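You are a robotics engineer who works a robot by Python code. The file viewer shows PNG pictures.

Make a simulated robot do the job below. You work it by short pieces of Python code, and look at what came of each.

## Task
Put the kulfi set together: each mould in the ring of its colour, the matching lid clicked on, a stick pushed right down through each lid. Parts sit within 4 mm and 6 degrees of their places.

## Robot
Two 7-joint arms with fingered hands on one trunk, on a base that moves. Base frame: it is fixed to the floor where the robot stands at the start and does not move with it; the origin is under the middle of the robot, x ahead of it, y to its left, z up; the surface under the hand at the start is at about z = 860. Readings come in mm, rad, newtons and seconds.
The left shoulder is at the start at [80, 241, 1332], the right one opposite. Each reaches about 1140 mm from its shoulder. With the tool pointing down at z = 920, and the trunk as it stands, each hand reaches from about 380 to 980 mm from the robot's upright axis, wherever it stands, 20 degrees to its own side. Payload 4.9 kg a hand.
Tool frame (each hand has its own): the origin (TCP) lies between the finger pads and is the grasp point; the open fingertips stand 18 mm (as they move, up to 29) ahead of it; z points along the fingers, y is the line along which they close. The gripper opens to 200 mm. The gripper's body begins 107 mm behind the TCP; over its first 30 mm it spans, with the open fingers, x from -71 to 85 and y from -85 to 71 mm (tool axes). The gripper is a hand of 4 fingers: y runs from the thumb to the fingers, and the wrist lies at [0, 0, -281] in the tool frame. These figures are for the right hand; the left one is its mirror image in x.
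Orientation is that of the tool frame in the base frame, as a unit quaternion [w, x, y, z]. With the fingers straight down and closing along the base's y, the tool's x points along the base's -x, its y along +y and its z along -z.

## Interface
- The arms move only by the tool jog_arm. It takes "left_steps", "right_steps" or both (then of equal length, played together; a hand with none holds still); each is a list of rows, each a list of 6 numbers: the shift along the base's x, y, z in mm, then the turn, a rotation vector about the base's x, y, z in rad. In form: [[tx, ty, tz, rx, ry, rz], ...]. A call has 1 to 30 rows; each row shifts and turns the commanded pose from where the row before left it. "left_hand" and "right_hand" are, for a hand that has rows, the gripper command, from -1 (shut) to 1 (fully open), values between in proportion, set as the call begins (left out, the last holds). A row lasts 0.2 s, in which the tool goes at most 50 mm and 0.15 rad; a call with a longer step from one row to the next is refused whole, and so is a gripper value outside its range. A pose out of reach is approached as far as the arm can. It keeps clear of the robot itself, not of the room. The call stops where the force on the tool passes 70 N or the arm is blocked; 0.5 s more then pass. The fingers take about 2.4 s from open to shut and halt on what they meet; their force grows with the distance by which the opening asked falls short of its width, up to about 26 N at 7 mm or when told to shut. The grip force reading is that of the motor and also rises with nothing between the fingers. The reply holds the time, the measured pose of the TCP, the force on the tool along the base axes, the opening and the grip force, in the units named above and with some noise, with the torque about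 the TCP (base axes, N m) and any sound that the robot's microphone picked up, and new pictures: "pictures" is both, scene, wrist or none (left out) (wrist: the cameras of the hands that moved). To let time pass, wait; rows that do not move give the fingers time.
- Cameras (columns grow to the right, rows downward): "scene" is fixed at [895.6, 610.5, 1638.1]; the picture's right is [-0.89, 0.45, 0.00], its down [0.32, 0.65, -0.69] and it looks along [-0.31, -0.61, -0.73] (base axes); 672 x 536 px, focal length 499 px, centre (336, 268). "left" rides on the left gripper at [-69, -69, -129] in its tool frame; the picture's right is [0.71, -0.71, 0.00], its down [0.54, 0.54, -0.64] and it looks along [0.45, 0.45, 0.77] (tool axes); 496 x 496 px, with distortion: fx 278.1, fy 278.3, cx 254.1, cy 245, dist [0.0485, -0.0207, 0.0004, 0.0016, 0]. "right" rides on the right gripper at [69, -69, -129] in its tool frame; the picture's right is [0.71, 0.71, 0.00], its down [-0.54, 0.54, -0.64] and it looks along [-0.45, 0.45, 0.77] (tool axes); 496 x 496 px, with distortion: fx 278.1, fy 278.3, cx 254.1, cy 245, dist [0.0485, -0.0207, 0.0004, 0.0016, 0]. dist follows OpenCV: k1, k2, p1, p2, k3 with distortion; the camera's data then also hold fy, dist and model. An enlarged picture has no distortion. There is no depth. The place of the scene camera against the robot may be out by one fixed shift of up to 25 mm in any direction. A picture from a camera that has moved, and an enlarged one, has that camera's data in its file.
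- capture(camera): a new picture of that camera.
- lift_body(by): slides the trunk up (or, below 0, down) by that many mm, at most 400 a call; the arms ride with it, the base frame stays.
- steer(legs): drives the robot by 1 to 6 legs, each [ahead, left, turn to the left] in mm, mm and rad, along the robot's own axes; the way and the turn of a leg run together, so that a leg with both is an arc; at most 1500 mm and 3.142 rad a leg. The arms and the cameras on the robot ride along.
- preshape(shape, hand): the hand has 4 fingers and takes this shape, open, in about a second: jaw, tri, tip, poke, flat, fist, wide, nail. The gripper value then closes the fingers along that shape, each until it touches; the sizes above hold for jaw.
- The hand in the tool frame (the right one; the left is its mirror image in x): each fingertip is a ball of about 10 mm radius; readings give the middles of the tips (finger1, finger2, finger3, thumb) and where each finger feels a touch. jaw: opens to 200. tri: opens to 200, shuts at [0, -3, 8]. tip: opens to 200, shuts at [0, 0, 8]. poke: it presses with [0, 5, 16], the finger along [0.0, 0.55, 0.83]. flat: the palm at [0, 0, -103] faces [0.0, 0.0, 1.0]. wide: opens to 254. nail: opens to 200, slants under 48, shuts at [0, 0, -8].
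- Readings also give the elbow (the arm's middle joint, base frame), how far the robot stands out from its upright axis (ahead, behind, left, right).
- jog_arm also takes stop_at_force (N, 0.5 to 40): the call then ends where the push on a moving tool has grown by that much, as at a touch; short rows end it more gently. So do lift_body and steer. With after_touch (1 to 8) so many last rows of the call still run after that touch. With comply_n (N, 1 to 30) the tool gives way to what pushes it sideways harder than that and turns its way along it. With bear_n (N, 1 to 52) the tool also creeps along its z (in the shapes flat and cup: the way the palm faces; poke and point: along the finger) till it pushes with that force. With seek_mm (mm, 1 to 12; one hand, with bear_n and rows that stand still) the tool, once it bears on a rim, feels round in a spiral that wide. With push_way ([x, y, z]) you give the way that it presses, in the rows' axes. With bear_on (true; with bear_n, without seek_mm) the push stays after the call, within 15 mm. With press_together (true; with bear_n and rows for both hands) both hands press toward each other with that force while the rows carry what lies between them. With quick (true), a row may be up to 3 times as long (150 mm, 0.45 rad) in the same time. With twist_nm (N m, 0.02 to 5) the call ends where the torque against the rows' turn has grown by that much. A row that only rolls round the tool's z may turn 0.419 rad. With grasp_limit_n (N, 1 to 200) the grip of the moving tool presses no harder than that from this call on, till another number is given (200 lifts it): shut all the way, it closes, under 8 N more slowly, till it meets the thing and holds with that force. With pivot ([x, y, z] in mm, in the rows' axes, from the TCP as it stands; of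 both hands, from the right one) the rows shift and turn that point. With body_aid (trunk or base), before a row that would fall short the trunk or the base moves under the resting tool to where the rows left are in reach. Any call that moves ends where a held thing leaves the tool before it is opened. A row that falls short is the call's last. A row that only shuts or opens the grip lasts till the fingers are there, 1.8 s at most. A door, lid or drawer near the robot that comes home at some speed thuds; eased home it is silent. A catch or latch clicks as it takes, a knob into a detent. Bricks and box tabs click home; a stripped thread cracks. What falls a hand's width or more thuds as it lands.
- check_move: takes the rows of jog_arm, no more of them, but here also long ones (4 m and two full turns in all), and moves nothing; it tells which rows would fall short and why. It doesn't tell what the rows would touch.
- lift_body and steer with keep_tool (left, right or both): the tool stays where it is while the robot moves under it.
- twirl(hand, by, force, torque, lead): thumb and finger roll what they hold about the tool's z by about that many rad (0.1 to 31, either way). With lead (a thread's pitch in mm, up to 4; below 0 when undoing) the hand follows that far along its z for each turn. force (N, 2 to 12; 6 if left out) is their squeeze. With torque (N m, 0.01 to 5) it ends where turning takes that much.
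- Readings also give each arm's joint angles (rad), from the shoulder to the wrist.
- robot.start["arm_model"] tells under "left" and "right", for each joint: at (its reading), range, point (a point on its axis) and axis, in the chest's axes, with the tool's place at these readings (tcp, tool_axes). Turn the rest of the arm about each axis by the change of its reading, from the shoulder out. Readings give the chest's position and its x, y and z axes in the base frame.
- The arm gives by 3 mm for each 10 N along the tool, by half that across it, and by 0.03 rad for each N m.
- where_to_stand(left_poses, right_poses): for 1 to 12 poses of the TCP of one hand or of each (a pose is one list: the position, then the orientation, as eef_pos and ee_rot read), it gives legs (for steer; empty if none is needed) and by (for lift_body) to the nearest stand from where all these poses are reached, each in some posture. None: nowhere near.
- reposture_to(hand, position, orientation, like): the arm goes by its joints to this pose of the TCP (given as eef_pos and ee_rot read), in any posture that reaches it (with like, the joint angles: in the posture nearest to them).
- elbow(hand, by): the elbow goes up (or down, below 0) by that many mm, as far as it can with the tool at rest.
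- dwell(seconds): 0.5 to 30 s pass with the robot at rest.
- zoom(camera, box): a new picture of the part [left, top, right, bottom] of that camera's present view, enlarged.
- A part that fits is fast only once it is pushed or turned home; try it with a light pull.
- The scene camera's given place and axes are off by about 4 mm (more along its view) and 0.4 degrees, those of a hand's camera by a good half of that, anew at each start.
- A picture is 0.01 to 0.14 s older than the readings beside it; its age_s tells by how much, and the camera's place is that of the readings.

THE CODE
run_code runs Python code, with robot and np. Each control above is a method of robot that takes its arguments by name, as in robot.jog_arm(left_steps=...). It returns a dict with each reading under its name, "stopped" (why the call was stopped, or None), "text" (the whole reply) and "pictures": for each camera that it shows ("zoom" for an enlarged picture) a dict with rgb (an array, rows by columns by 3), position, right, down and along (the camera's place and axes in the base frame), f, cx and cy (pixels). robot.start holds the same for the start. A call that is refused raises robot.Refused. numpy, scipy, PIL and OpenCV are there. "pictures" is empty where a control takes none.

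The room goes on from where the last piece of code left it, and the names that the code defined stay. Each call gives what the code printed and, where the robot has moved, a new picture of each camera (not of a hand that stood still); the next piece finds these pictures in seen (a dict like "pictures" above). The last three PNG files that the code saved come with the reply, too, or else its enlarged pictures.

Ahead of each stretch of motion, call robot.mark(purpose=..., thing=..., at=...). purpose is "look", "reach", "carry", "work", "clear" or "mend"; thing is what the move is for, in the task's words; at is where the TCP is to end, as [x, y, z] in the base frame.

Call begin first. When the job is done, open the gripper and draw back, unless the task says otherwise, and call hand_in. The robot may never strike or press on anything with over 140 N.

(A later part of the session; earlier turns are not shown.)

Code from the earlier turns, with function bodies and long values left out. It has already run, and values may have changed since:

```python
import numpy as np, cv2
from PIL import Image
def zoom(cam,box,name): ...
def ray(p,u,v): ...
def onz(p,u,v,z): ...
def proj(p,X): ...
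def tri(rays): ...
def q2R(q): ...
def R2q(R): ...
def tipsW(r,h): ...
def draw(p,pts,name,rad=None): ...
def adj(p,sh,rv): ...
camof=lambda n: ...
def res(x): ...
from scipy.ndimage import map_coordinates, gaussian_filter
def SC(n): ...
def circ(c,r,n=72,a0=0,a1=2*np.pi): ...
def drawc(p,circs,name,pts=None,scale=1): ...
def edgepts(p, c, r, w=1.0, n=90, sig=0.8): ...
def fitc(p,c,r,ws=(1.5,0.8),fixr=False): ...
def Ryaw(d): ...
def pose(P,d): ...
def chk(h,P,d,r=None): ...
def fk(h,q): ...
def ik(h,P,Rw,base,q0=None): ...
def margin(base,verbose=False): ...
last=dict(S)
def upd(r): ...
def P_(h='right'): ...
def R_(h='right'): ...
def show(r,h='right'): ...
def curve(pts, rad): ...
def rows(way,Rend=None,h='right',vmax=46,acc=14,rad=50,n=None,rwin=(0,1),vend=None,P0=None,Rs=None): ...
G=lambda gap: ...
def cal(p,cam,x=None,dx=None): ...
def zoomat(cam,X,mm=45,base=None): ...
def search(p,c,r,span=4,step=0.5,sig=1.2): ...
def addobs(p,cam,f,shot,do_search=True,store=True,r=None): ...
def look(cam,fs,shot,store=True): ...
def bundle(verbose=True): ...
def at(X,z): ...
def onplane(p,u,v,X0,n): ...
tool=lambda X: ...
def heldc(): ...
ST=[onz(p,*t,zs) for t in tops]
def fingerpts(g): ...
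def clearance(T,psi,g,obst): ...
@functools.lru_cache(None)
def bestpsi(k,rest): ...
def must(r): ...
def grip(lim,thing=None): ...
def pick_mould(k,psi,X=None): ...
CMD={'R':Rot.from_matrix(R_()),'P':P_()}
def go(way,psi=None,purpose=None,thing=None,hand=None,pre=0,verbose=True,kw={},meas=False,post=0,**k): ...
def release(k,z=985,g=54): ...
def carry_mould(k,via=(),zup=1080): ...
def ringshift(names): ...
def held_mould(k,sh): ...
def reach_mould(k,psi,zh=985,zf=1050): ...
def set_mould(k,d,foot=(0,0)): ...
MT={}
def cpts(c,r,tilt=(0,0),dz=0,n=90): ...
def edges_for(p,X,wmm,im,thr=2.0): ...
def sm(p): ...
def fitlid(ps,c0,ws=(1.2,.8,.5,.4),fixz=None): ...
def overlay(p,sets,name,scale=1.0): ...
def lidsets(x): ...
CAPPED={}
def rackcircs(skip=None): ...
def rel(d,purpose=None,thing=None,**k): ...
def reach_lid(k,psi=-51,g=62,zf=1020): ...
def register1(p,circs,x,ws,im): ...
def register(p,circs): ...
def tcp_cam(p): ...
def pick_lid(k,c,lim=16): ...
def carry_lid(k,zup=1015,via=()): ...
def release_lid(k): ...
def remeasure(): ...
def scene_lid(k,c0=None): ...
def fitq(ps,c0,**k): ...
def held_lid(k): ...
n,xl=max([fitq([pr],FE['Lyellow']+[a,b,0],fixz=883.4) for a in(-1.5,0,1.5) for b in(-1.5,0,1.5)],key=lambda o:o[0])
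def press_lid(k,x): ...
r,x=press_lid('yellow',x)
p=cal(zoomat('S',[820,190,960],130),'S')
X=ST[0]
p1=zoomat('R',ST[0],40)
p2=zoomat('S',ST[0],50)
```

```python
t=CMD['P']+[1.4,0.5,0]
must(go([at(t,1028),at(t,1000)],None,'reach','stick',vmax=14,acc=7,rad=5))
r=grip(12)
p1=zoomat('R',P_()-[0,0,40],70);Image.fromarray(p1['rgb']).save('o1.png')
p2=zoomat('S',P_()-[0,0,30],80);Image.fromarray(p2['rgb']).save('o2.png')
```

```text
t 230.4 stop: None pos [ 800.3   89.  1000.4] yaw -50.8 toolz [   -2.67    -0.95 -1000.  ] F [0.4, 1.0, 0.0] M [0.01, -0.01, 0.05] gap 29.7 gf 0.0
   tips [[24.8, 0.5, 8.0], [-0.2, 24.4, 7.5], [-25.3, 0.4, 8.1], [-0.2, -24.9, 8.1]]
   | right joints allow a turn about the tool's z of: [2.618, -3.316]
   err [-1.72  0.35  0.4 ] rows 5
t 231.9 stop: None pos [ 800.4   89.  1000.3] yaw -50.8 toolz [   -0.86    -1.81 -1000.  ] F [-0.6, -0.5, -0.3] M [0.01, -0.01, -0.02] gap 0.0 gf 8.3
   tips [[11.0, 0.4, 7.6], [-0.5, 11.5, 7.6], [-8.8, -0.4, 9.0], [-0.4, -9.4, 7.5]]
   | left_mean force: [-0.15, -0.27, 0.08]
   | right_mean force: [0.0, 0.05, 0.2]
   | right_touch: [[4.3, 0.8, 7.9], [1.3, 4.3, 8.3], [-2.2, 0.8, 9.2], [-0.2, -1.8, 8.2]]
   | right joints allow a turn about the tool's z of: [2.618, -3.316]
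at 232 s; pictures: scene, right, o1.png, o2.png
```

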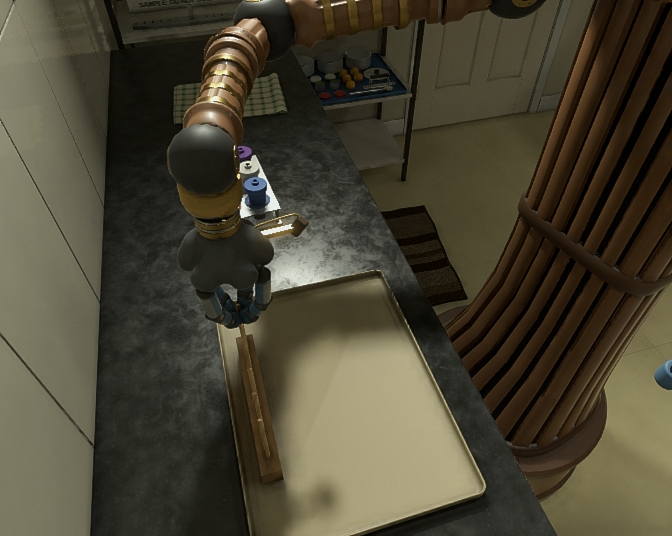

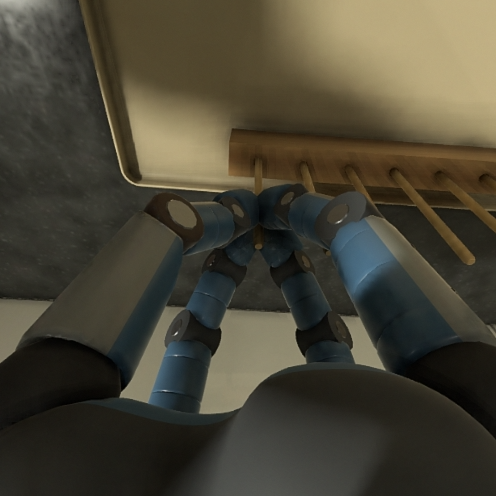

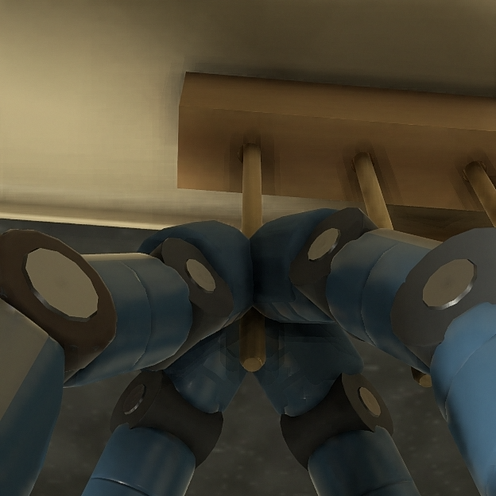

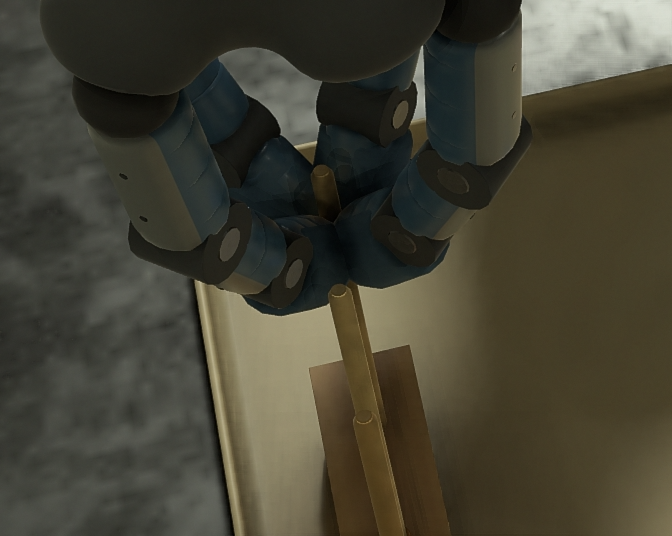

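```python
def stick_way(k,zh=1113):
    t=CAPPED[k]-Ryaw(-51)@heldc()+[0.5,1.3,0]
    return [at(CMD['P'],1135),at(t,1138),at(t,zh)]
w=stick_way('green')
rr=rows(w,Ryaw(-51),P0=CMD['P'],Rs=CMD['R'].as_matrix(),vmax=44,acc=8,vend=8,rad=[75,20])
txt=robot.check_move(right_steps=rr)['text'];print(txt)
assert txt.startswith('every row')
r=go(w,-51,'carry','stick',vmax=44,acc=8,vend=8,rad=[75,20]);print(last['right_joint angles'])
p1=zoomat('R',P_()-[0,0,125],45);Image.fromarray(p1['rgb']).save('o1.png')
p2=zoomat('S',P_()-[0,0,75],100);Image.fromarray(p2['rgb']).save('o2.png')
```

```text
every row is in reach
right fingertips at the last pose, as now bent (base frame): [[692.0, -393.0, 1105.0], [707.0, -395.0, 1105.0], [704.0, -408.0, 1104.0], [691.0, -408.0, 1105.0]]
t 237.0 stop: None pos [ 698.1 -401.5 1114.3] yaw -51.2 toolz [   0.08   -4.47 -999.99] F [-0.1, -0.3, 0.4] M [0.03, 0.03, 0.02] gap 0.6 gf 12.1
   tips [[11.0, 0.4, 7.6], [-0.5, 11.5, 7.6], [-9.4, -0.5, 8.5], [-0.1, -8.5, 8.7]]
   | right_touch: [[4.6, -0.1, 8.2], [1.3, 3.9, 7.6], [-2.4, 1.0, 8.0], [0.3, -2.2, 8.1]]
   | right joints allow a turn about the tool's z of: [3.142, -2.793]
   err [-1.31 -0.08  1.3 ] rows 20
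[1.424, 1.583, -1.452, 1.796, 1.604, -1.686, -0.206]
at 237 s; pictures: scene, right, o1.png, o2.png
```

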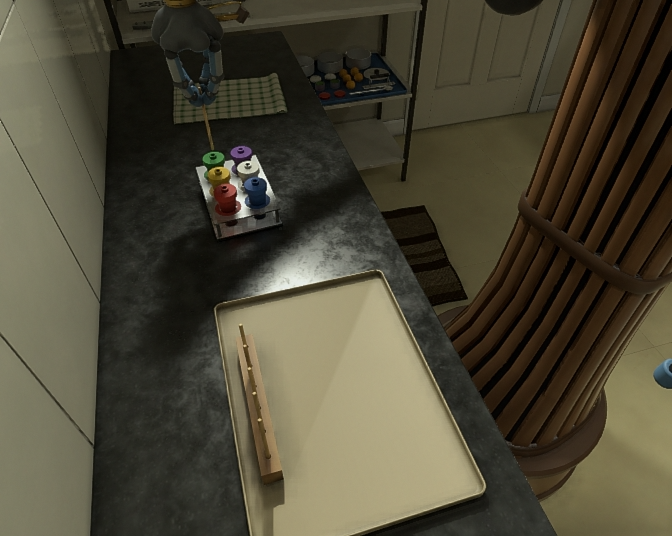

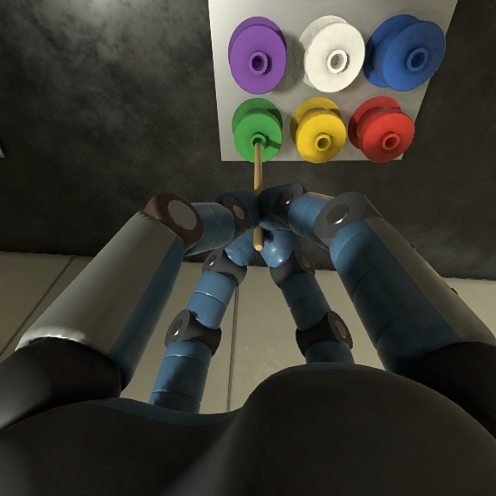

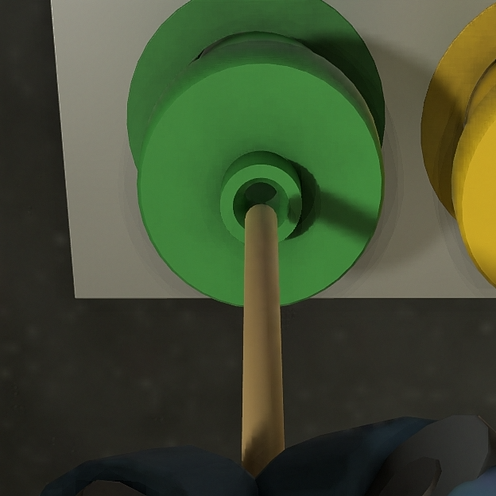

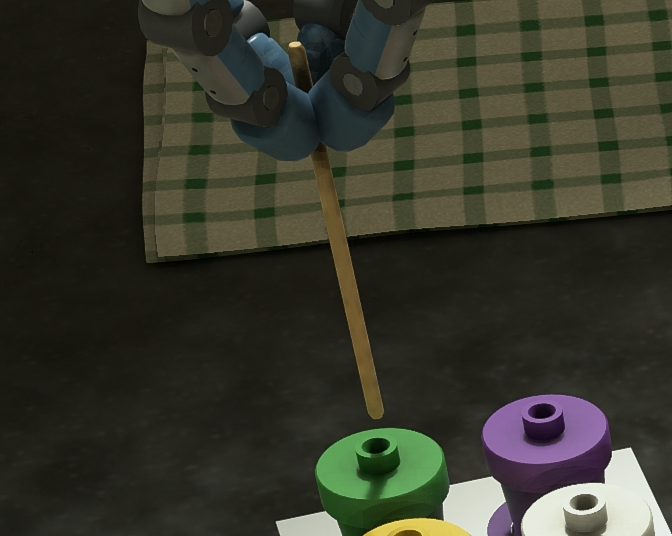

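```python
RS=2.8
def stick_plane(p,A,B,span=7):
    # A,B rough 3D ends of the free part; returns two pixels on the stick's middle line
    im=gaussian_filter(p['rgb'].astype(float),(.9,.9,0))
    ts=np.linspace(0,1,50);X=A+np.outer(ts,B-A);uv=proj(p,X)
    d=uv[-1]-uv[0];d/=np.linalg.norm(d);n=np.array([d[1],-d[0]])
    sc=p['f']/((X-p['position'])@p['along'])
    ss=np.arange(-span-5,span+5,0.05)
    g=uv[:,None,:]+(ss[None,:]*sc[:,None])[...,None]*n
    v=np.stack([map_coordinates(im[:,:,k],[g[...,1],g[...,0]],order=1,mode='nearest') for k in range(3)],-1)
    gr=np.sqrt(np.linalg.norm(np.gradient(v,axis=1),axis=2))
    best=(-1,)
    rowsi=np.arange(len(ts))
    def score(a,b,r):
        c=a+(b-a)*ts
        return gr[rowsi,np.round((c-r-ss[0])/.05).astype(int)].mean()+gr[rowsi,np.round((c+r-ss[0])/.05).astype(int)].mean()
    for a in np.arange(-span,span,.2):
        for b in np.arange(-span,span,.2):
            s=score(a,b,RS)
            if s>best[0]: best=(s,a,b,RS)
    _,a0,b0,_=best
    for a in a0+np.arange(-.3,.31,.05):
        for b in b0+np.arange(-.3,.31,.05):
            for r in np.arange(2.6,3.11,.05):
                s=score(a,b,r)
                if s>best[0]: best=(s,a,b,r)
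    _,a,b,r=best
    u0,u1=uv[0]+a*sc[0]*n,uv[-1]+b*sc[-1]*n
    N=np.cross(ray(p,*u0)[1],ray(p,*u1)[1]);N/=np.linalg.norm(N)
    return N,N@p['position'],r
def held_stick(k,free=131):
    T=P_()
    pw=cal(robot.zoom(camera='right',box=[70,0,440,250])['pictures']['zoom'],'R')
    dx=register(pw,rackcircs())
    pr=adj(cal(zoomat('R',T-[0,0,free-25],50),'R'),dx[:3],dx[3:]/1000);ps=cal(zoomat('S',T-[0,0,85],85),'S')
    n,xl=fitq([ps,pr],CAPPED[k]);print('  lid',xl[:3],np.degrees(xl[3:]),n,xl[:3]-CAPPED[k])
    C=T+R_()@heldc()
    zlo=max(T[2]-free+6,975)
    n1,d1,r1=stick_plane(ps,C-[0,0,32],at(C,zlo));n2,d2,r2=stick_plane(pr,C-[0,0,52],at(C,zlo))
    line=lambda z: np.r_[np.linalg.solve(np.array([n1[:2],n2[:2]]),[d1-n1[2]*z,d2-n2[2]*z]),z]
    zz=np.arange(T[2]-free+12,T[2]-free-12,-.1);uv=proj(ps,np.array([line(z) for z in zz]))
    im=sm(ps);v=np.stack([map_coordinates(im[:,:,c],[uv[:,1],uv[:,0]],order=1) for c in range(3)],1)
    zt=zz[gaussian_filter(np.linalg.norm(np.gradient(v,axis=0),axis=1),3).argmax()]+1.1
    tip=line(zt);top=line(T[2]-8);ax=(tip-top)/np.linalg.norm(tip-top)
    print('  r',r1,r2,'tip',tip,'grip',top,'free',T[2]-zt,'lean mm/100',ax[:2]*100,'hole-tip',xl[:3]-tip,'hole-grip',xl[:3]-top)
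    L_=np.array([line(z) for z in np.linspace(zt,T[2],40)])
    overlay(ps,lidsets(xl)+[L_],'o1');overlay(pr,lidsets(xl)+[L_],'o2',1.3)
    return tip,top,xl
CAPPED['yellow']=scene_lid('yellow')[:3];CAPPED['white']=scene_lid('white')[:3]
tip,top,xl=held_stick('green')
```

```text
yellow inl 227 lid-ring [-0.28 -0.79 53.67] tilt [-0.22 -0.14]
white inl 240 lid-ring [-0.89  0.06 53.68] tilt [-0.31 -0.17]
  reg [-1.32 -1.18  0.56  0.42 -2.17  0.2 ] inl 829 1426
  lid [ 699.19 -400.94  964.47] [-0.28 -0.05] 318 [0.15 0.27 0.17]
  r 3.0999999999999983 3.0499999999999985 tip [ 696.38 -400.68  972.5 ] grip [ 697.58 -400.79 1106.3 ] free 141.8000000000054 lean mm/100 [-0.9   0.08] hole-tip [ 2.81 -0.25 -8.03] hole-grip [   1.6    -0.15 -141.83]
at 237 s; pictures: o1.png, o2.png
```

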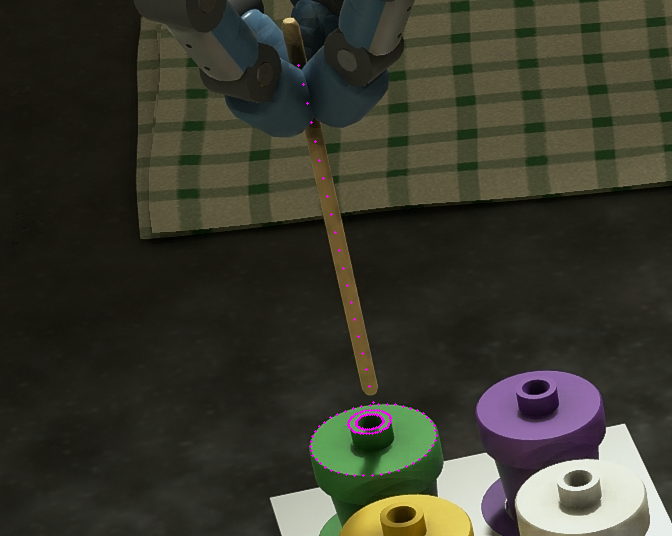

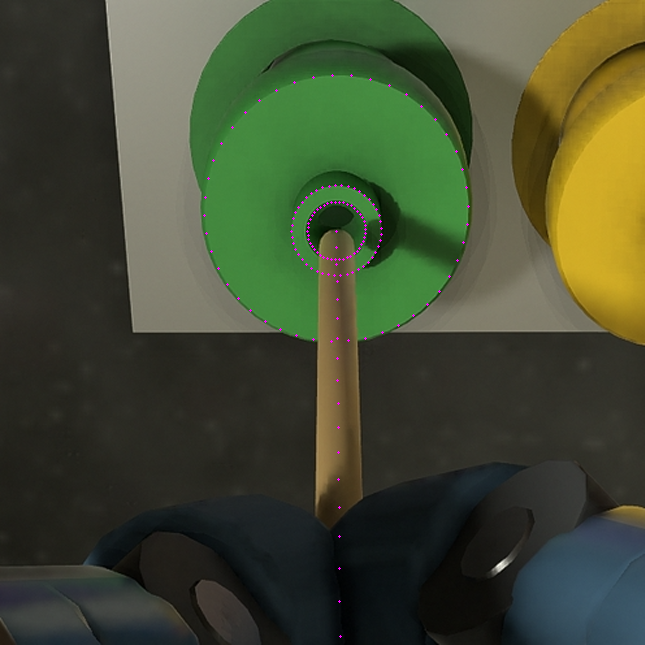

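```python
ax=(tip-top)/(top[2]-tip[2])      # per mm of descent
zt=978.5
ent=tip+ax*(tip[2]-964.3)          # where the axis meets the collar's top
d=xl[:3]-ent;print(d)
t=CMD['P']+[d[0],d[1],0]
r=go([t+ax*6,t+ax*(zt-860)],None,'work','stick into the green lid',vmax=5,acc=4,rad=2,kw=dict(stop_at_force=6))
p1=zoomat('R',at(CAPPED['green'],975),55);Image.fromarray(p1['rgb']).save('o1.png')
p2=zoomat('S',at(CAPPED['green'],985),80);Image.fromarray(p2['rgb']).save('o2.png')
```

```text
[ 2.88 -0.26  0.17]
t 242.6 stop: stopped in row 25 (right hand): the force on the tool changed by as much as was asked; the commanded pose now lies on the row's line, as far along as the tool got pos [ 701.9 -400.8 1004.3] yaw -51.2 toolz [   0.08   -4.47 -999.99] F [0.5, 0.5, 1.7] M [0.01, -0.03, 0.01] gap 0.6 gf 12.0
   tips [[10.4, 1.2, 8.5], [-0.5, 11.5, 7.6], [-9.4, -0.5, 8.5], [-0.1, -8.5, 8.7]]
   | right_touch: [[5.1, 1.2, 7.9], [1.2, 4.4, 7.3], [-1.9, 0.5, 7.9], [0.8, -2.3, 8.5]]
   | right joints allow a turn about the tool's z of: [3.316, -2.793]
   | stopped in row 25 (right hand): the force on the tool changed by as much as was asked; the commanded pose now lies on the row's line, as far along as the tool got
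   err [1.   0.81 9.47] rows 25
at 243 s; pictures: scene, right, o1.png, o2.png
```

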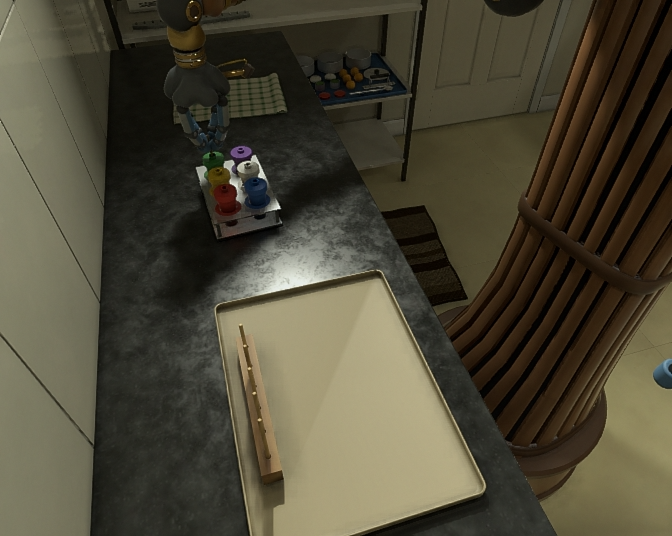

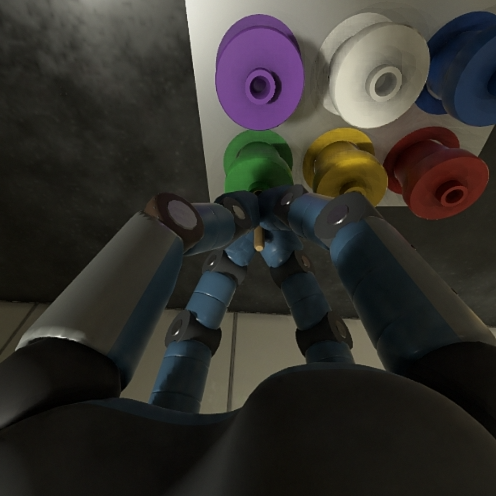

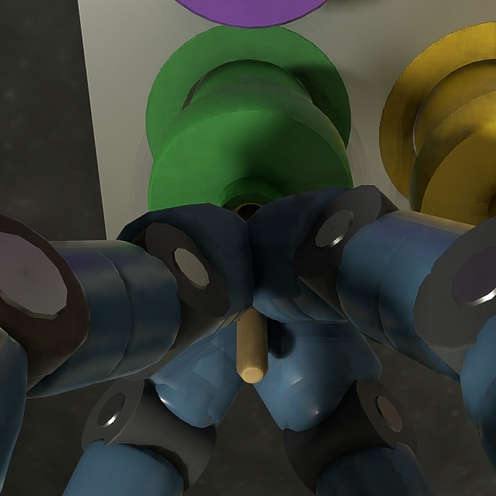

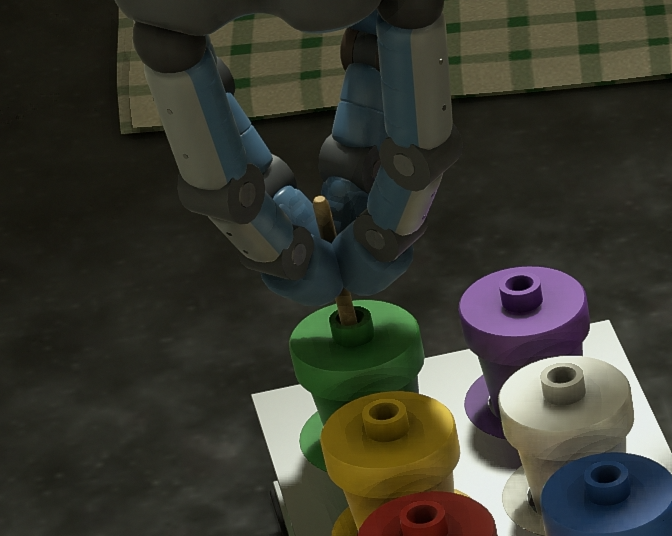

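```python
def topzoom(k):
    return cal(zoomat('S',at(CAPPED[k],995),40),'S')
pa=topzoom('green')
r=rel([0,0,-6],'work','stick into the green lid',vmax=2,acc=2,post=2,kw=dict(stop_at_force=13))
pb=topzoom('green')
Image.fromarray(np.hstack([pa['rgb'][:,170:500],pb['rgb'][:,170:500]])).save('o1.png')
print([ (z,proj(pb,at(CAPPED['green'],z))[0]) for z in (1010,1015,1020)])
```

```text
t 243.9 stop: None pos [ 701.7 -401.1 1002.5] yaw -51.1 toolz [    0.94    -2.67 -1000.  ] F [0.0, 1.2, 13.6] M [0.03, -0.03, -0.01] gap 0.7 gf 12.1
   tips [[10.4, 1.2, 8.5], [-0.5, 11.5, 7.6], [-9.4, -0.5, 8.5], [0.2, -9.2, 7.2]]
   | left_mean force: [0.07, -0.03, -0.14]
   | right_mean force: [-0.59, 0.33, 13.45]
   | right_touch: [[3.7, 1.1, 8.0], [1.7, 4.0, 8.6], [-1.7, 1.7, 9.0], [1.1, -1.7, 8.6]]
   | right joints allow a turn about the tool's z of: [3.316, -2.793]
   err [-0.2 -0.3  4.2] rows 6
[(1010, array([329.53, 236.79])), (1015, array([327.02, 224.94])), (1020, array([324.5 , 213.02]))]
at 244 s; pictures: scene, o1.png
```

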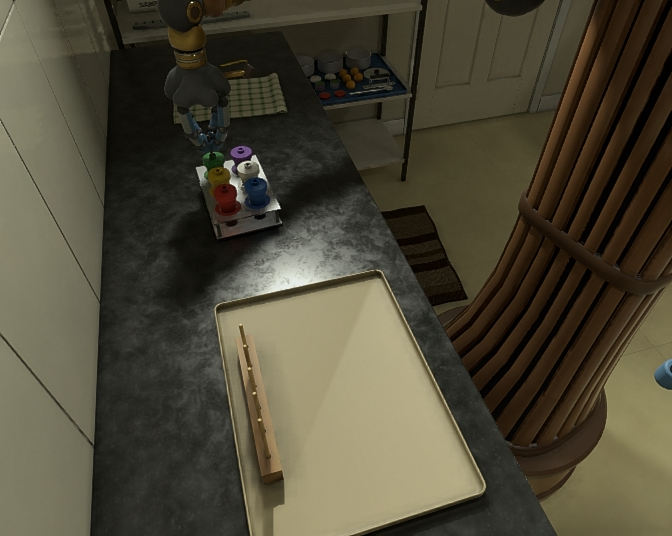

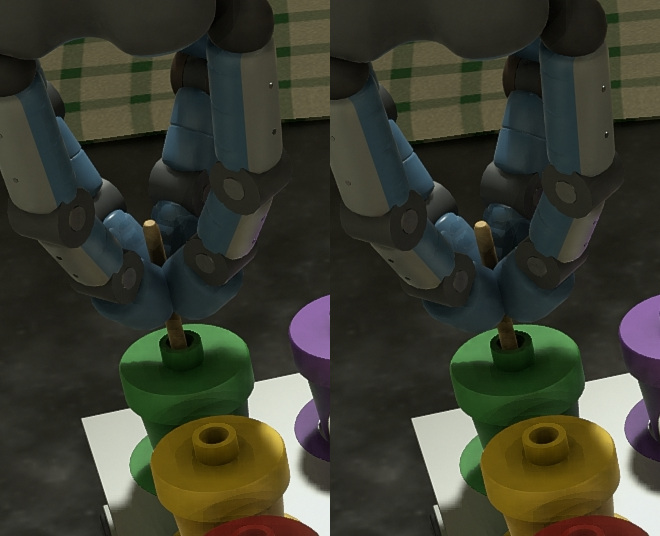

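```python
def release_stick(k,unload=0):
    if unload:
        r=rel([0,0,unload],'clear','stick in the '+k+' lid',vmax=5,acc=5,verbose=False);print('unloaded',r['right_force'])
    release('stick in the '+k+' lid',z=1040,g=30)
def reach_stick(i):
    X=ST[i]+[0.8,0.3,0]
    must(go([at(CMD['P'],1072),at(X,1072),at(X,1038)],-51,'reach','stick',vmax=46,acc=12,vend=10,rad=[28,26]))
    pr=cal(zoomat('R',ST[i],40),'R')
    # the top's middle from the stick's middle line and its end
    N,dd,rr=stick_plane(pr,ST[i]-[0,0,3],ST[i]-[0,0,45],span=4)
    Tc,_=tcp_cam(robot.capture(camera='right')['pictures']['right'])
    X=ST[i].copy();X[:2]+=N[:2]*(dd-N@X)/(N[:2]@N[:2])
    overlay(pr,[cpts(X,3),cpts(ST[i],1)],'o1',1.3)
    print('stick',X,'tcp_cam',Tc,'cmd',CMD['P'],'d',X-Tc,rr)
    return (X-Tc)[:2]
CMD['P']=CMD['P']-[0,0,1.0]
release_stick('green',4.5)
d=reach_stick(1)
p2=cal(zoomat('S',at(CAPPED['green'],985),60),'S');overlay(p2,[np.array([at(CAPPED['green'],z) for z in np.arange(965,1016,2.5)])],'o2')
```

```text
unloaded [-0.7, 0.2, 5.3]
t 251.9 stop: None pos [ 809.8  126.5 1035.5] yaw -51.2 toolz [    1.8     -0.86 -1000.  ] F [0.4, -0.4, -0.5] M [0.03, 0.01, 0.01] gap 29.2 gf 0.1
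   tips [[25.4, 0.1, 8.0], [0.8, 24.2, 8.8], [-24.4, 0.3, 8.4], [1.0, -25.0, 8.0]]
   | right joints allow a turn about the tool's z of: [2.443, -3.316]
   err [ 0.81 -1.1  -2.5 ] rows 17
stick [ 808.26  128.16 1011.5 ] tcp_cam [ 808.51  127.39 1034.97] cmd [ 809.19  127.33 1037.37] d [ -0.25   0.77 -23.47] 2.9999999999999987
at 252 s; pictures: scene, right, o1.png, o2.png
```

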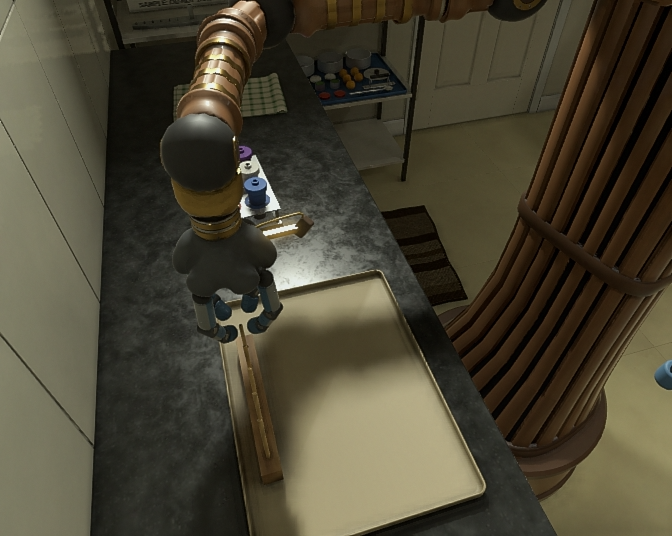

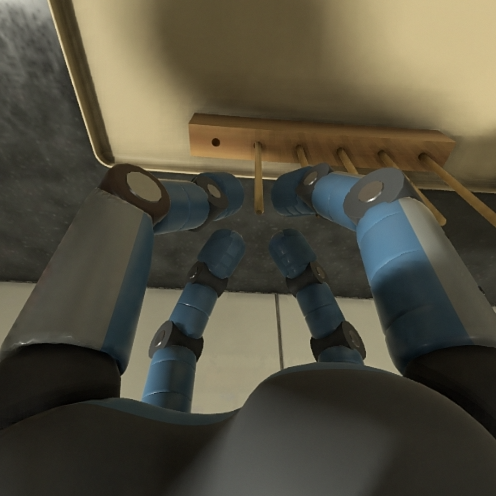

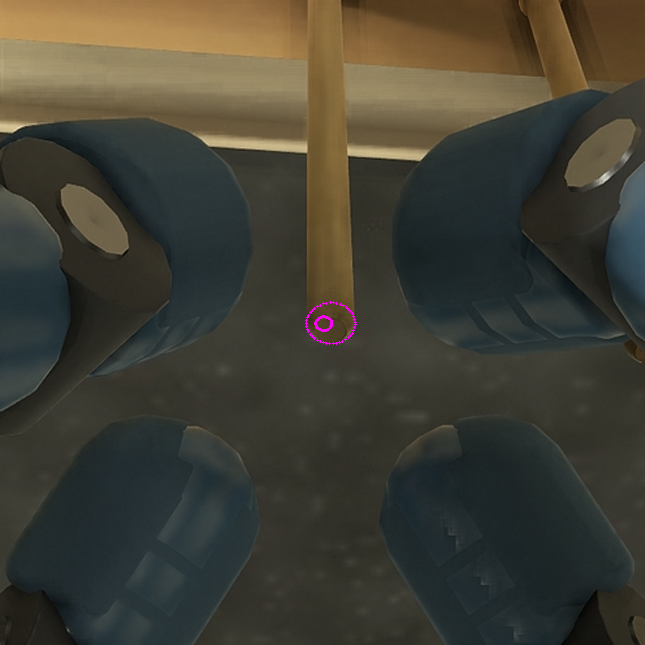

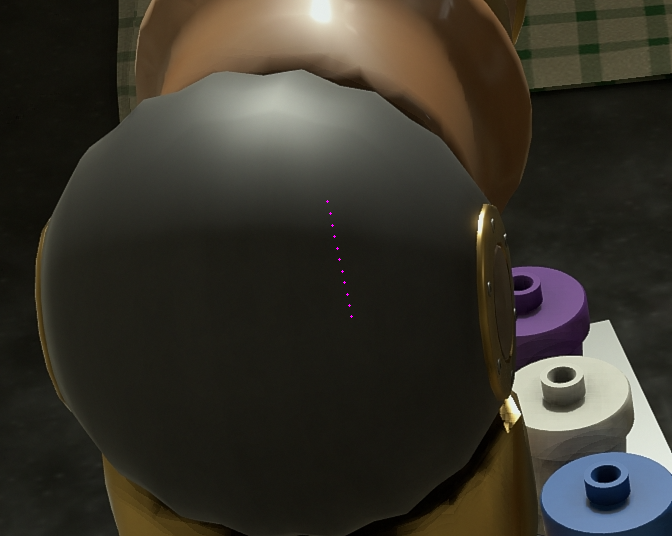

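```python
def held_stick(k,free=136.5):
    T=P_()
    pw=cal(robot.zoom(camera='right',box=[70,0,440,250])['pictures']['zoom'],'R')
    dx=register(pw,rackcircs())
    pr=adj(cal(zoomat('R',T-[0,0,free-25],50),'R'),dx[:3],dx[3:]/1000);ps=cal(zoomat('S',T-[0,0,75],90),'S')
    n,xl=fitq([ps,pr],CAPPED[k]);print('  lid',xl[:3],np.degrees(xl[3:]),n,xl[:3]-CAPPED[k])
    C=T+R_()@heldc()
    zlo=T[2]-free+7
    n1,d1,r1=stick_plane(ps,C-[0,0,32],at(C,zlo));n2,d2,r2=stick_plane(pr,C-[0,0,52],at(C,zlo))
    line=lambda z: np.r_[np.linalg.solve(np.array([n1[:2],n2[:2]]),[d1-n1[2]*z,d2-n2[2]*z]),z]
    im=sm(ps)
    def end(z0,z1):
        zz=np.linspace(z0,z1,100);uv=proj(ps,np.array([line(z) for z in zz]))
        v=np.stack([map_coordinates(im[:,:,c],[uv[:,1],uv[:,0]],order=1) for c in range(3)],1)
        return zz[gaussian_filter(np.linalg.norm(np.gradient(v,axis=0),axis=1),3).argmax()]
    zt=end(T[2]-free+3.5,T[2]-free-4.5)+1.1;zu=end(T[2]+9,T[2]+17)-1.1
    tip=line(zt);top=line(T[2]-8);ax=(tip-top)/np.linalg.norm(tip-top)
    print('  r',r1,r2,'tip',tip,'grip',top,'free',T[2]-zt,'length',zu-zt,'lean mm/100',ax[:2]*100,'hole-tip',xl[:3]-tip,'hole-grip',xl[:3]-top)
    L_=np.array([line(z) for z in np.linspace(zt,zu,41)])
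    overlay(ps,lidsets(xl)+[L_],'o1');overlay(pr,lidsets(xl)+[L_],'o2',1.3)
    return tip,top,xl
def fetch_stick(k,d):
    t=CMD['P']+[d[0],d[1],0]
    must(go([at(t,1026),at(t,1000)],None,'reach','stick',vmax=14,acc=7,rad=5))
    r=grip(12)
    assert r['right_finger_gap']<4 and r['right_gripper_force']>5
    must(go(stick_way(k),-51,'carry','stick',vmax=46,acc=8,vend=8,rad=[75,20]))
    return held_stick(k)
CMD['P'][2]=1035.5
tip,top,xl=fetch_stick('purple',d+[0.4,0,][:2])
```

```text
t 253.2 stop: None pos [ 809.4  127.5 1000.7] yaw -51.1 toolz [   -1.81     0.86 -1000.  ] F [-0.4, -0.3, -0.7] M [-0.01, -0.05, -0.01] gap 29.2 gf 0.1
   tips [[25.4, 0.1, 8.0], [0.8, 24.2, 8.8], [-24.4, 0.3, 8.4], [1.0, -25.0, 8.0]]
   | right joints allow a turn about the tool's z of: [2.618, -3.316]
   err [ 0.06 -0.6   0.7 ] rows 5
t 254.7 stop: None pos [ 809.5  127.4 1000.9] yaw -51.3 toolz [    1.8     -0.87 -1000.  ] F [-0.2, 0.8, -0.7] M [-0.01, -0.04, 0.0] gap 1.1 gf 12.2
   tips [[11.8, -0.7, 8.6], [0.0, 10.2, 7.2], [-9.8, 0.2, 8.2], [0.0, -9.9, 8.1]]
   | left_mean force: [-0.02, -0.01, 0.13]
   | right_mean force: [0.06, -0.15, 0.25]
   | right_touch: [[3.3, -0.3, 8.6], [0.4, 2.9, 8.7], [-2.0, -0.3, 7.8], [-0.5, -3.1, 7.8]]
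   | right joints allow a turn about the tool's z of: [2.618, -3.316]
t 259.9 stop: None pos [ 635.4 -393.3 1114.3] yaw -51.3 toolz [    1.8     -0.87 -1000.  ] F [0.7, 0.3, -0.5] M [0.02, 0.01, 0.03] gap 1.8 gf 12.3
   tips [[10.1, 0.2, 8.1], [0.0, 10.2, 7.2], [-9.8, 0.2, 8.2], [0.0, -9.9, 8.1]]
   | right_touch: [[2.8, 0.0, 8.2], [-0.1, 2.6, 7.3], [-2.9, 0.5, 8.3], [-0.2, -2.5, 7.2]]
   | right joints allow a turn about the tool's z of: [3.142, -2.793]
   err [0.38 1.1  1.3 ] rows 20
  reg [ 0.18 -0.07  0.96 -0.79 -1.9   0.24] inl 571 1179
  lid [ 634.18 -394.6   964.58] [-0.22  0.  ] 339 [0.17 0.23 0.18]
  r 3.0499999999999985 3.0499999999999985 tip [ 633.38 -393.91  977.47] grip [ 634.13 -395.25 1106.3 ] free 136.82929292929293 length 148.12323232323251 lean mm/100 [-0.58  1.03] hole-tip [  0.79  -0.69 -12.89] hole-grip [   0.04    0.64 -141.72]
at 260 s; pictures: scene, right, o1.png, o2.png
```

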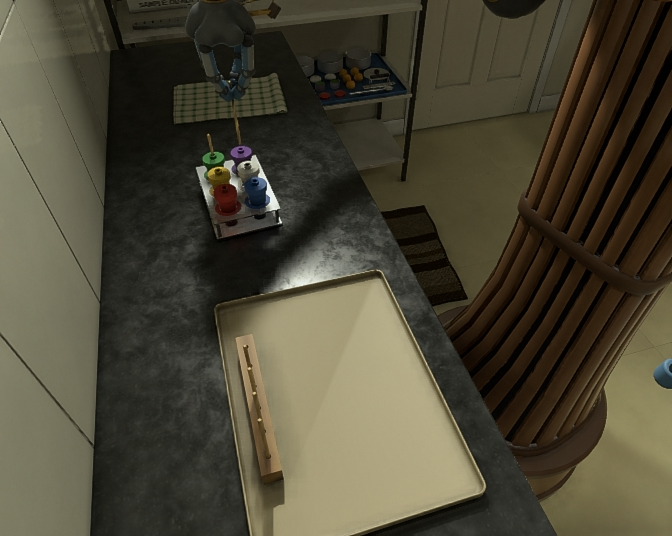

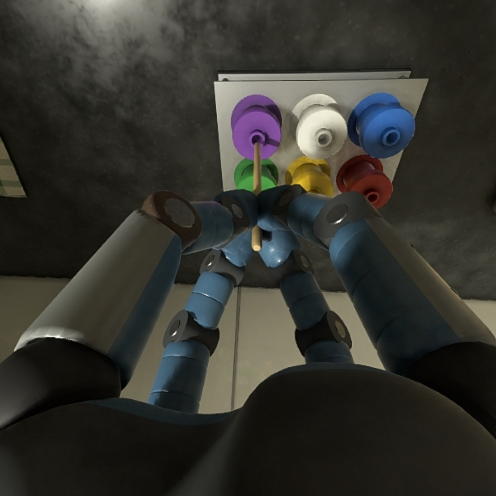

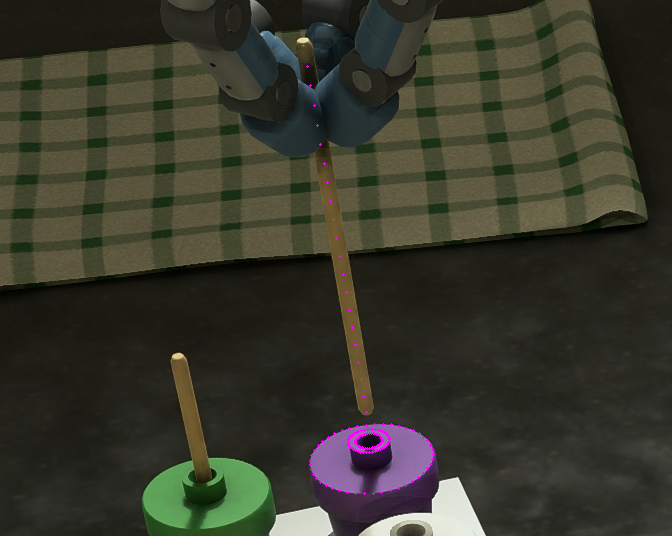

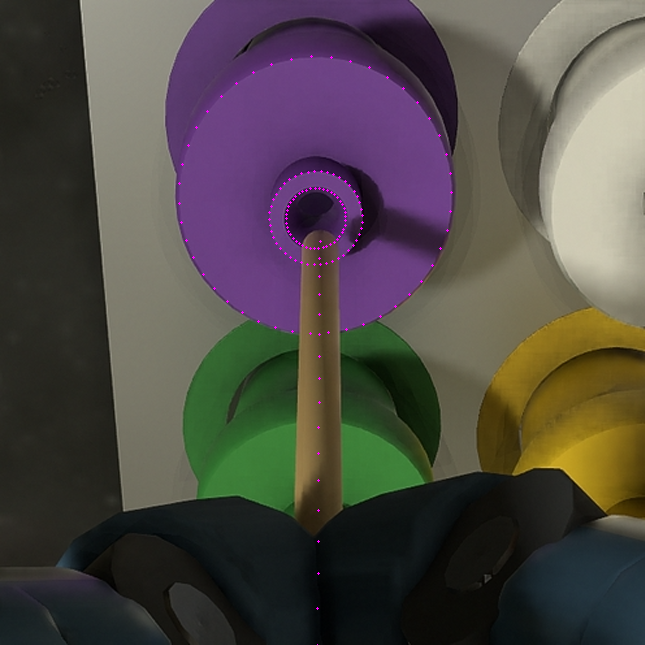

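```python
def insert(k,tip,top,xl):
    ax=(tip-top)/(top[2]-tip[2]);ent=tip+ax*(tip[2]-964.3);d=xl[:3]-ent;print('shift',d[:2])
    assert np.hypot(*d[:2])<6 and np.hypot(*ax[:2])<0.035
    t=CMD['P']+[d[0],d[1],0];z0=P_()[2]
    r=go([t+ax*6,t+ax*(tip[2]-858)],None,'work','stick into the '+k+' lid',vmax=5,acc=4,rad=2,kw=dict(stop_at_force=10))
    print('travel',z0-P_()[2],'tip z',tip[2]-(z0-P_()[2]))
    p2=cal(zoomat('S',at(CAPPED[k],985),60),'S');overlay(p2,[np.array([at(CAPPED[k],z) for z in (1015,1015)])],'o2')
    return r
r=insert('purple',tip,top,xl)
```

```text
shift [ 0.87 -0.82]
t 265.5 stop: stopped in row 25 (right hand): the force on the tool changed by as much as was asked; the commanded pose now lies on the row's line, as far along as the tool got pos [ 635.8 -394.  1004. ] yaw -51.3 toolz [    1.8     -0.87 -1000.  ] F [-0.4, -0.7, 2.5] M [-0.03, -0.01, 0.02] gap 1.7 gf 12.2
   tips [[9.4, 0.5, 7.0], [0.0, 10.2, 7.2], [-9.8, 0.2, 8.2], [0.0, -9.9, 8.1]]
   | right_touch: [[3.4, 0.4, 7.2], [-0.4, 3.3, 7.6], [-2.9, 0.0, 7.8], [-0.5, -3.6, 7.3]]
   | right joints allow a turn about the tool's z of: [3.142, -2.793]
   | stopped in row 25 (right hand): the force on the tool changed by as much as was asked; the commanded pose now lies on the row's line, as far along as the tool got
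   err [ 0.51 -0.29 10.15] rows 25
travel 110.29999999999995 tip z 867.1707070707071
at 265 s; pictures: scene, right, o2.png
```

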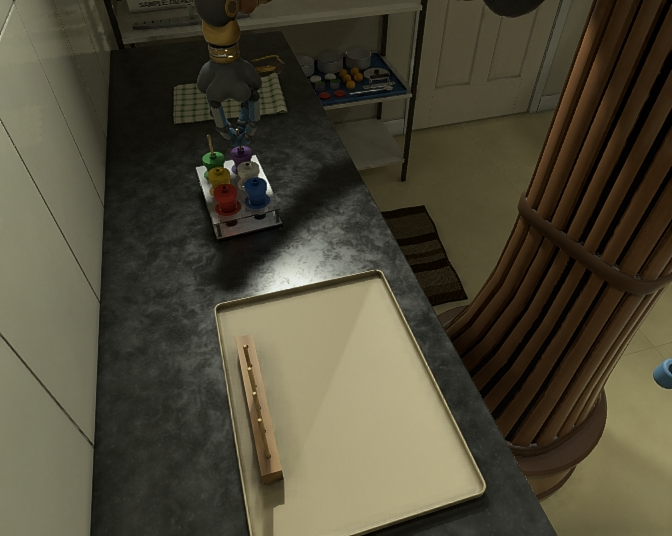

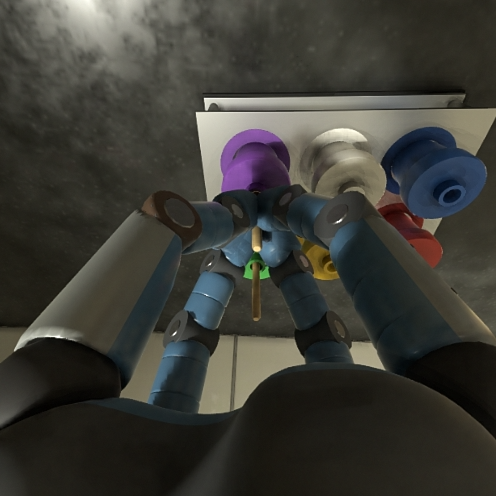

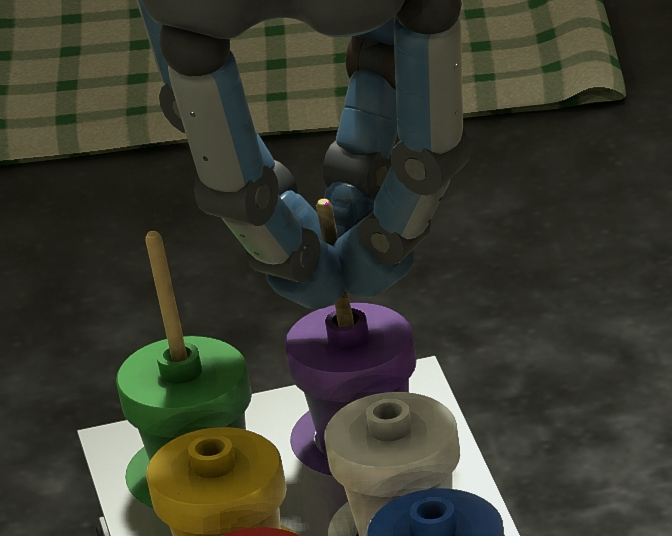

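```python
release_stick('purple')
d=reach_stick(2)
assert np.hypot(*d)<4
CMD['P'][2]=(CMD['P'][2]+P_()[2])/2
tip,top,xl=fetch_stick('yellow',d+[0.4,0])
```

```text
t 272.4 stop: None pos [ 815.1  167.7 1035.1] yaw -50.7 toolz [   -1.81     0.86 -1000.  ] F [-0.1, 0.0, 0.2] M [0.01, -0.04, 0.02] gap 29.6 gf 0.0
   tips [[24.9, 0.1, 7.3], [-0.1, 25.0, 8.1], [-23.9, -0.7, 8.1], [0.6, -25.3, 8.3]]
   | right joints allow a turn about the tool's z of: [2.443, -3.316]
   err [-0.97  0.77 -2.9 ] rows 18
stick [ 815.27  166.56 1011.5 ] tcp_cam [ 814.43  166.72 1035.71] cmd [ 815.83  167.12 1037.28] d [  0.84  -0.16 -24.21] 3.0499999999999985
t 273.7 stop: None pos [814.7 165.  999.4] yaw -50.7 toolz [   -1.81     0.86 -1000.  ] F [0.2, -0.3, -0.1] M [-0.01, -0.02, 0.01] gap 29.6 gf 0.1
   tips [[24.9, 0.1, 7.3], [-0.1, 25.0, 8.1], [-23.9, -0.7, 8.1], [0.6, -25.3, 8.3]]
   | right joints allow a turn about the tool's z of: [2.618, -3.316]
   err [-2.37 -1.97 -0.6 ] rows 5
t 275.2 stop: None pos [814.8 165.2 999.4] yaw -50.7 toolz [   -1.81     0.86 -1000.  ] F [0.0, 0.7, 0.5] M [0.01, 0.01, -0.02] gap 1.7 gf 12.4
   tips [[9.3, -0.3, 8.4], [-0.4, 10.7, 8.1], [-10.5, -0.4, 8.6], [0.3, -10.9, 8.7]]
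   | left_mean force: [-0.06, 0.0, -0.25]
   | right_mean force: [-0.12, -0.03, 0.29]
   | right_touch: [[3.4, 0.6, 8.5], [0.5, 2.8, 8.2], [-2.2, 1.0, 8.5], [0.1, -2.7, 7.7]]
   | right joints allow a turn about the tool's z of: [2.618, -3.316]
t 280.2 stop: None pos [ 705.4 -333.5 1113.4] yaw -50.7 toolz [   -1.81     0.86 -1000.  ] F [-0.2, 0.1, -0.4] M [-0.01, -0.03, 0.05] gap 1.6 gf 12.0
   tips [[9.3, -0.3, 8.4], [-0.4, 10.7, 8.1], [-10.5, -0.4, 8.6], [0.3, -10.9, 8.7]]
   | right_touch: [[3.3, -0.2, 6.6], [-0.8, 3.3, 8.6], [-3.4, 0.6, 7.9], [-0.7, -2.8, 8.3]]
   | right joints allow a turn about the tool's z of: [3.142, -2.793]
   err [-1.24  1.95  0.4 ] rows 20
  reg [ 0.08 -2.28  1.14  2.39 -1.14  0.88] inl 729 1369
  lid [ 706.56 -337.08  964.45] [-0.27 -0.17] 325 [0.12 0.2  0.15]
  r 3.0999999999999983 2.9999999999999987 tip [ 705.65 -335.37  974.95] grip [ 705.26 -336.77 1105.4 ] free 138.44545454545448 length 149.9818181818183 lean mm/100 [0.31 1.07] hole-tip [  0.9   -1.71 -10.5 ] hole-grip [   1.3    -0.3  -140.95]
at 280 s; pictures: scene, right, o1.png, o2.png
```

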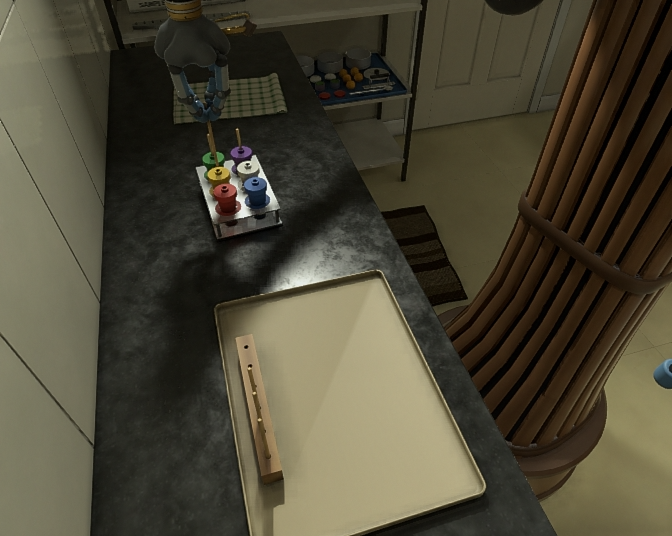

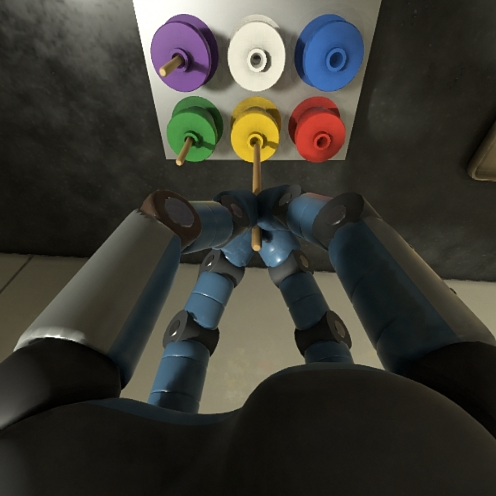

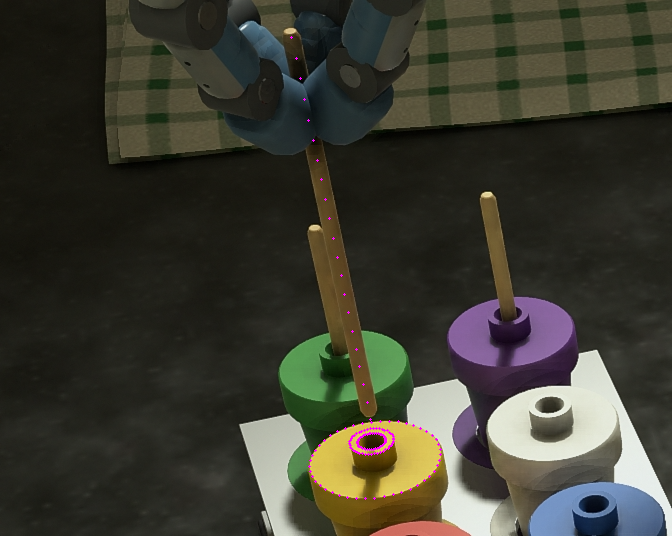

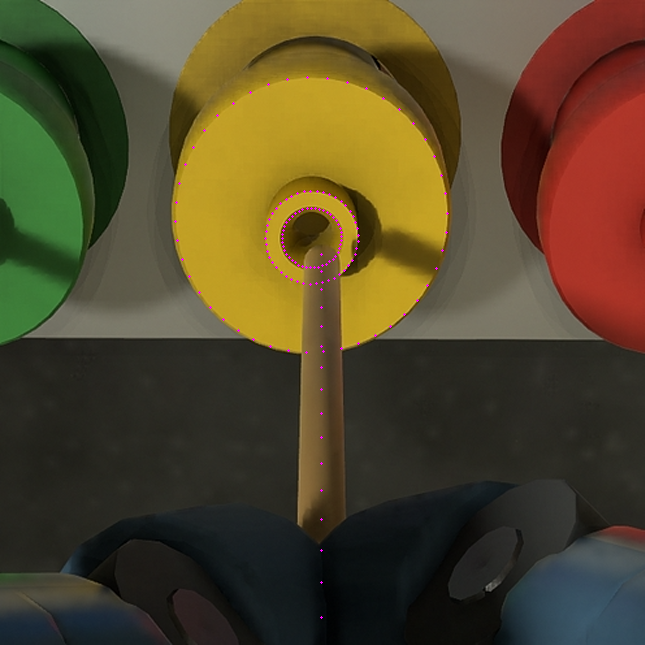

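```python
def fixtip(tip,top,z): return tip+(top-tip)*(z-tip[2])/(top[2]-tip[2])
r=insert('yellow',fixtip(tip,top,977.2),top,xl)
```

```text
shift [ 0.87 -1.82]
t 285.8 stop: stopped in row 25 (right hand): the force on the tool changed by as much as was asked; the commanded pose now lies on the row's line, as far along as the tool got pos [ 707.6 -333.2 1003.7] yaw -50.7 toolz [   -1.81     0.86 -1000.  ] F [-0.1, -0.8, 3.9] M [-0.02, 0.01, 0.0] gap 1.6 gf 12.8
   tips [[9.3, -0.3, 8.4], [-0.4, 10.7, 8.1], [-10.5, -0.4, 8.6], [0.3, -10.9, 8.7]]
   | right_touch: [[2.6, 0.2, 8.2], [0.1, 2.9, 8.0], [-2.9, -0.1, 8.1], [-0.2, -2.9, 7.5]]
   | right joints allow a turn about the tool's z of: [3.142, -2.793]
   | stopped in row 25 (right hand): the force on the tool changed by as much as was asked; the commanded pose now lies on the row's line, as far along as the tool got
   err [0.04 2.3  9.8 ] rows 25
travel 109.70000000000005 tip z 867.5
at 286 s; pictures: scene, right, o2.png
```

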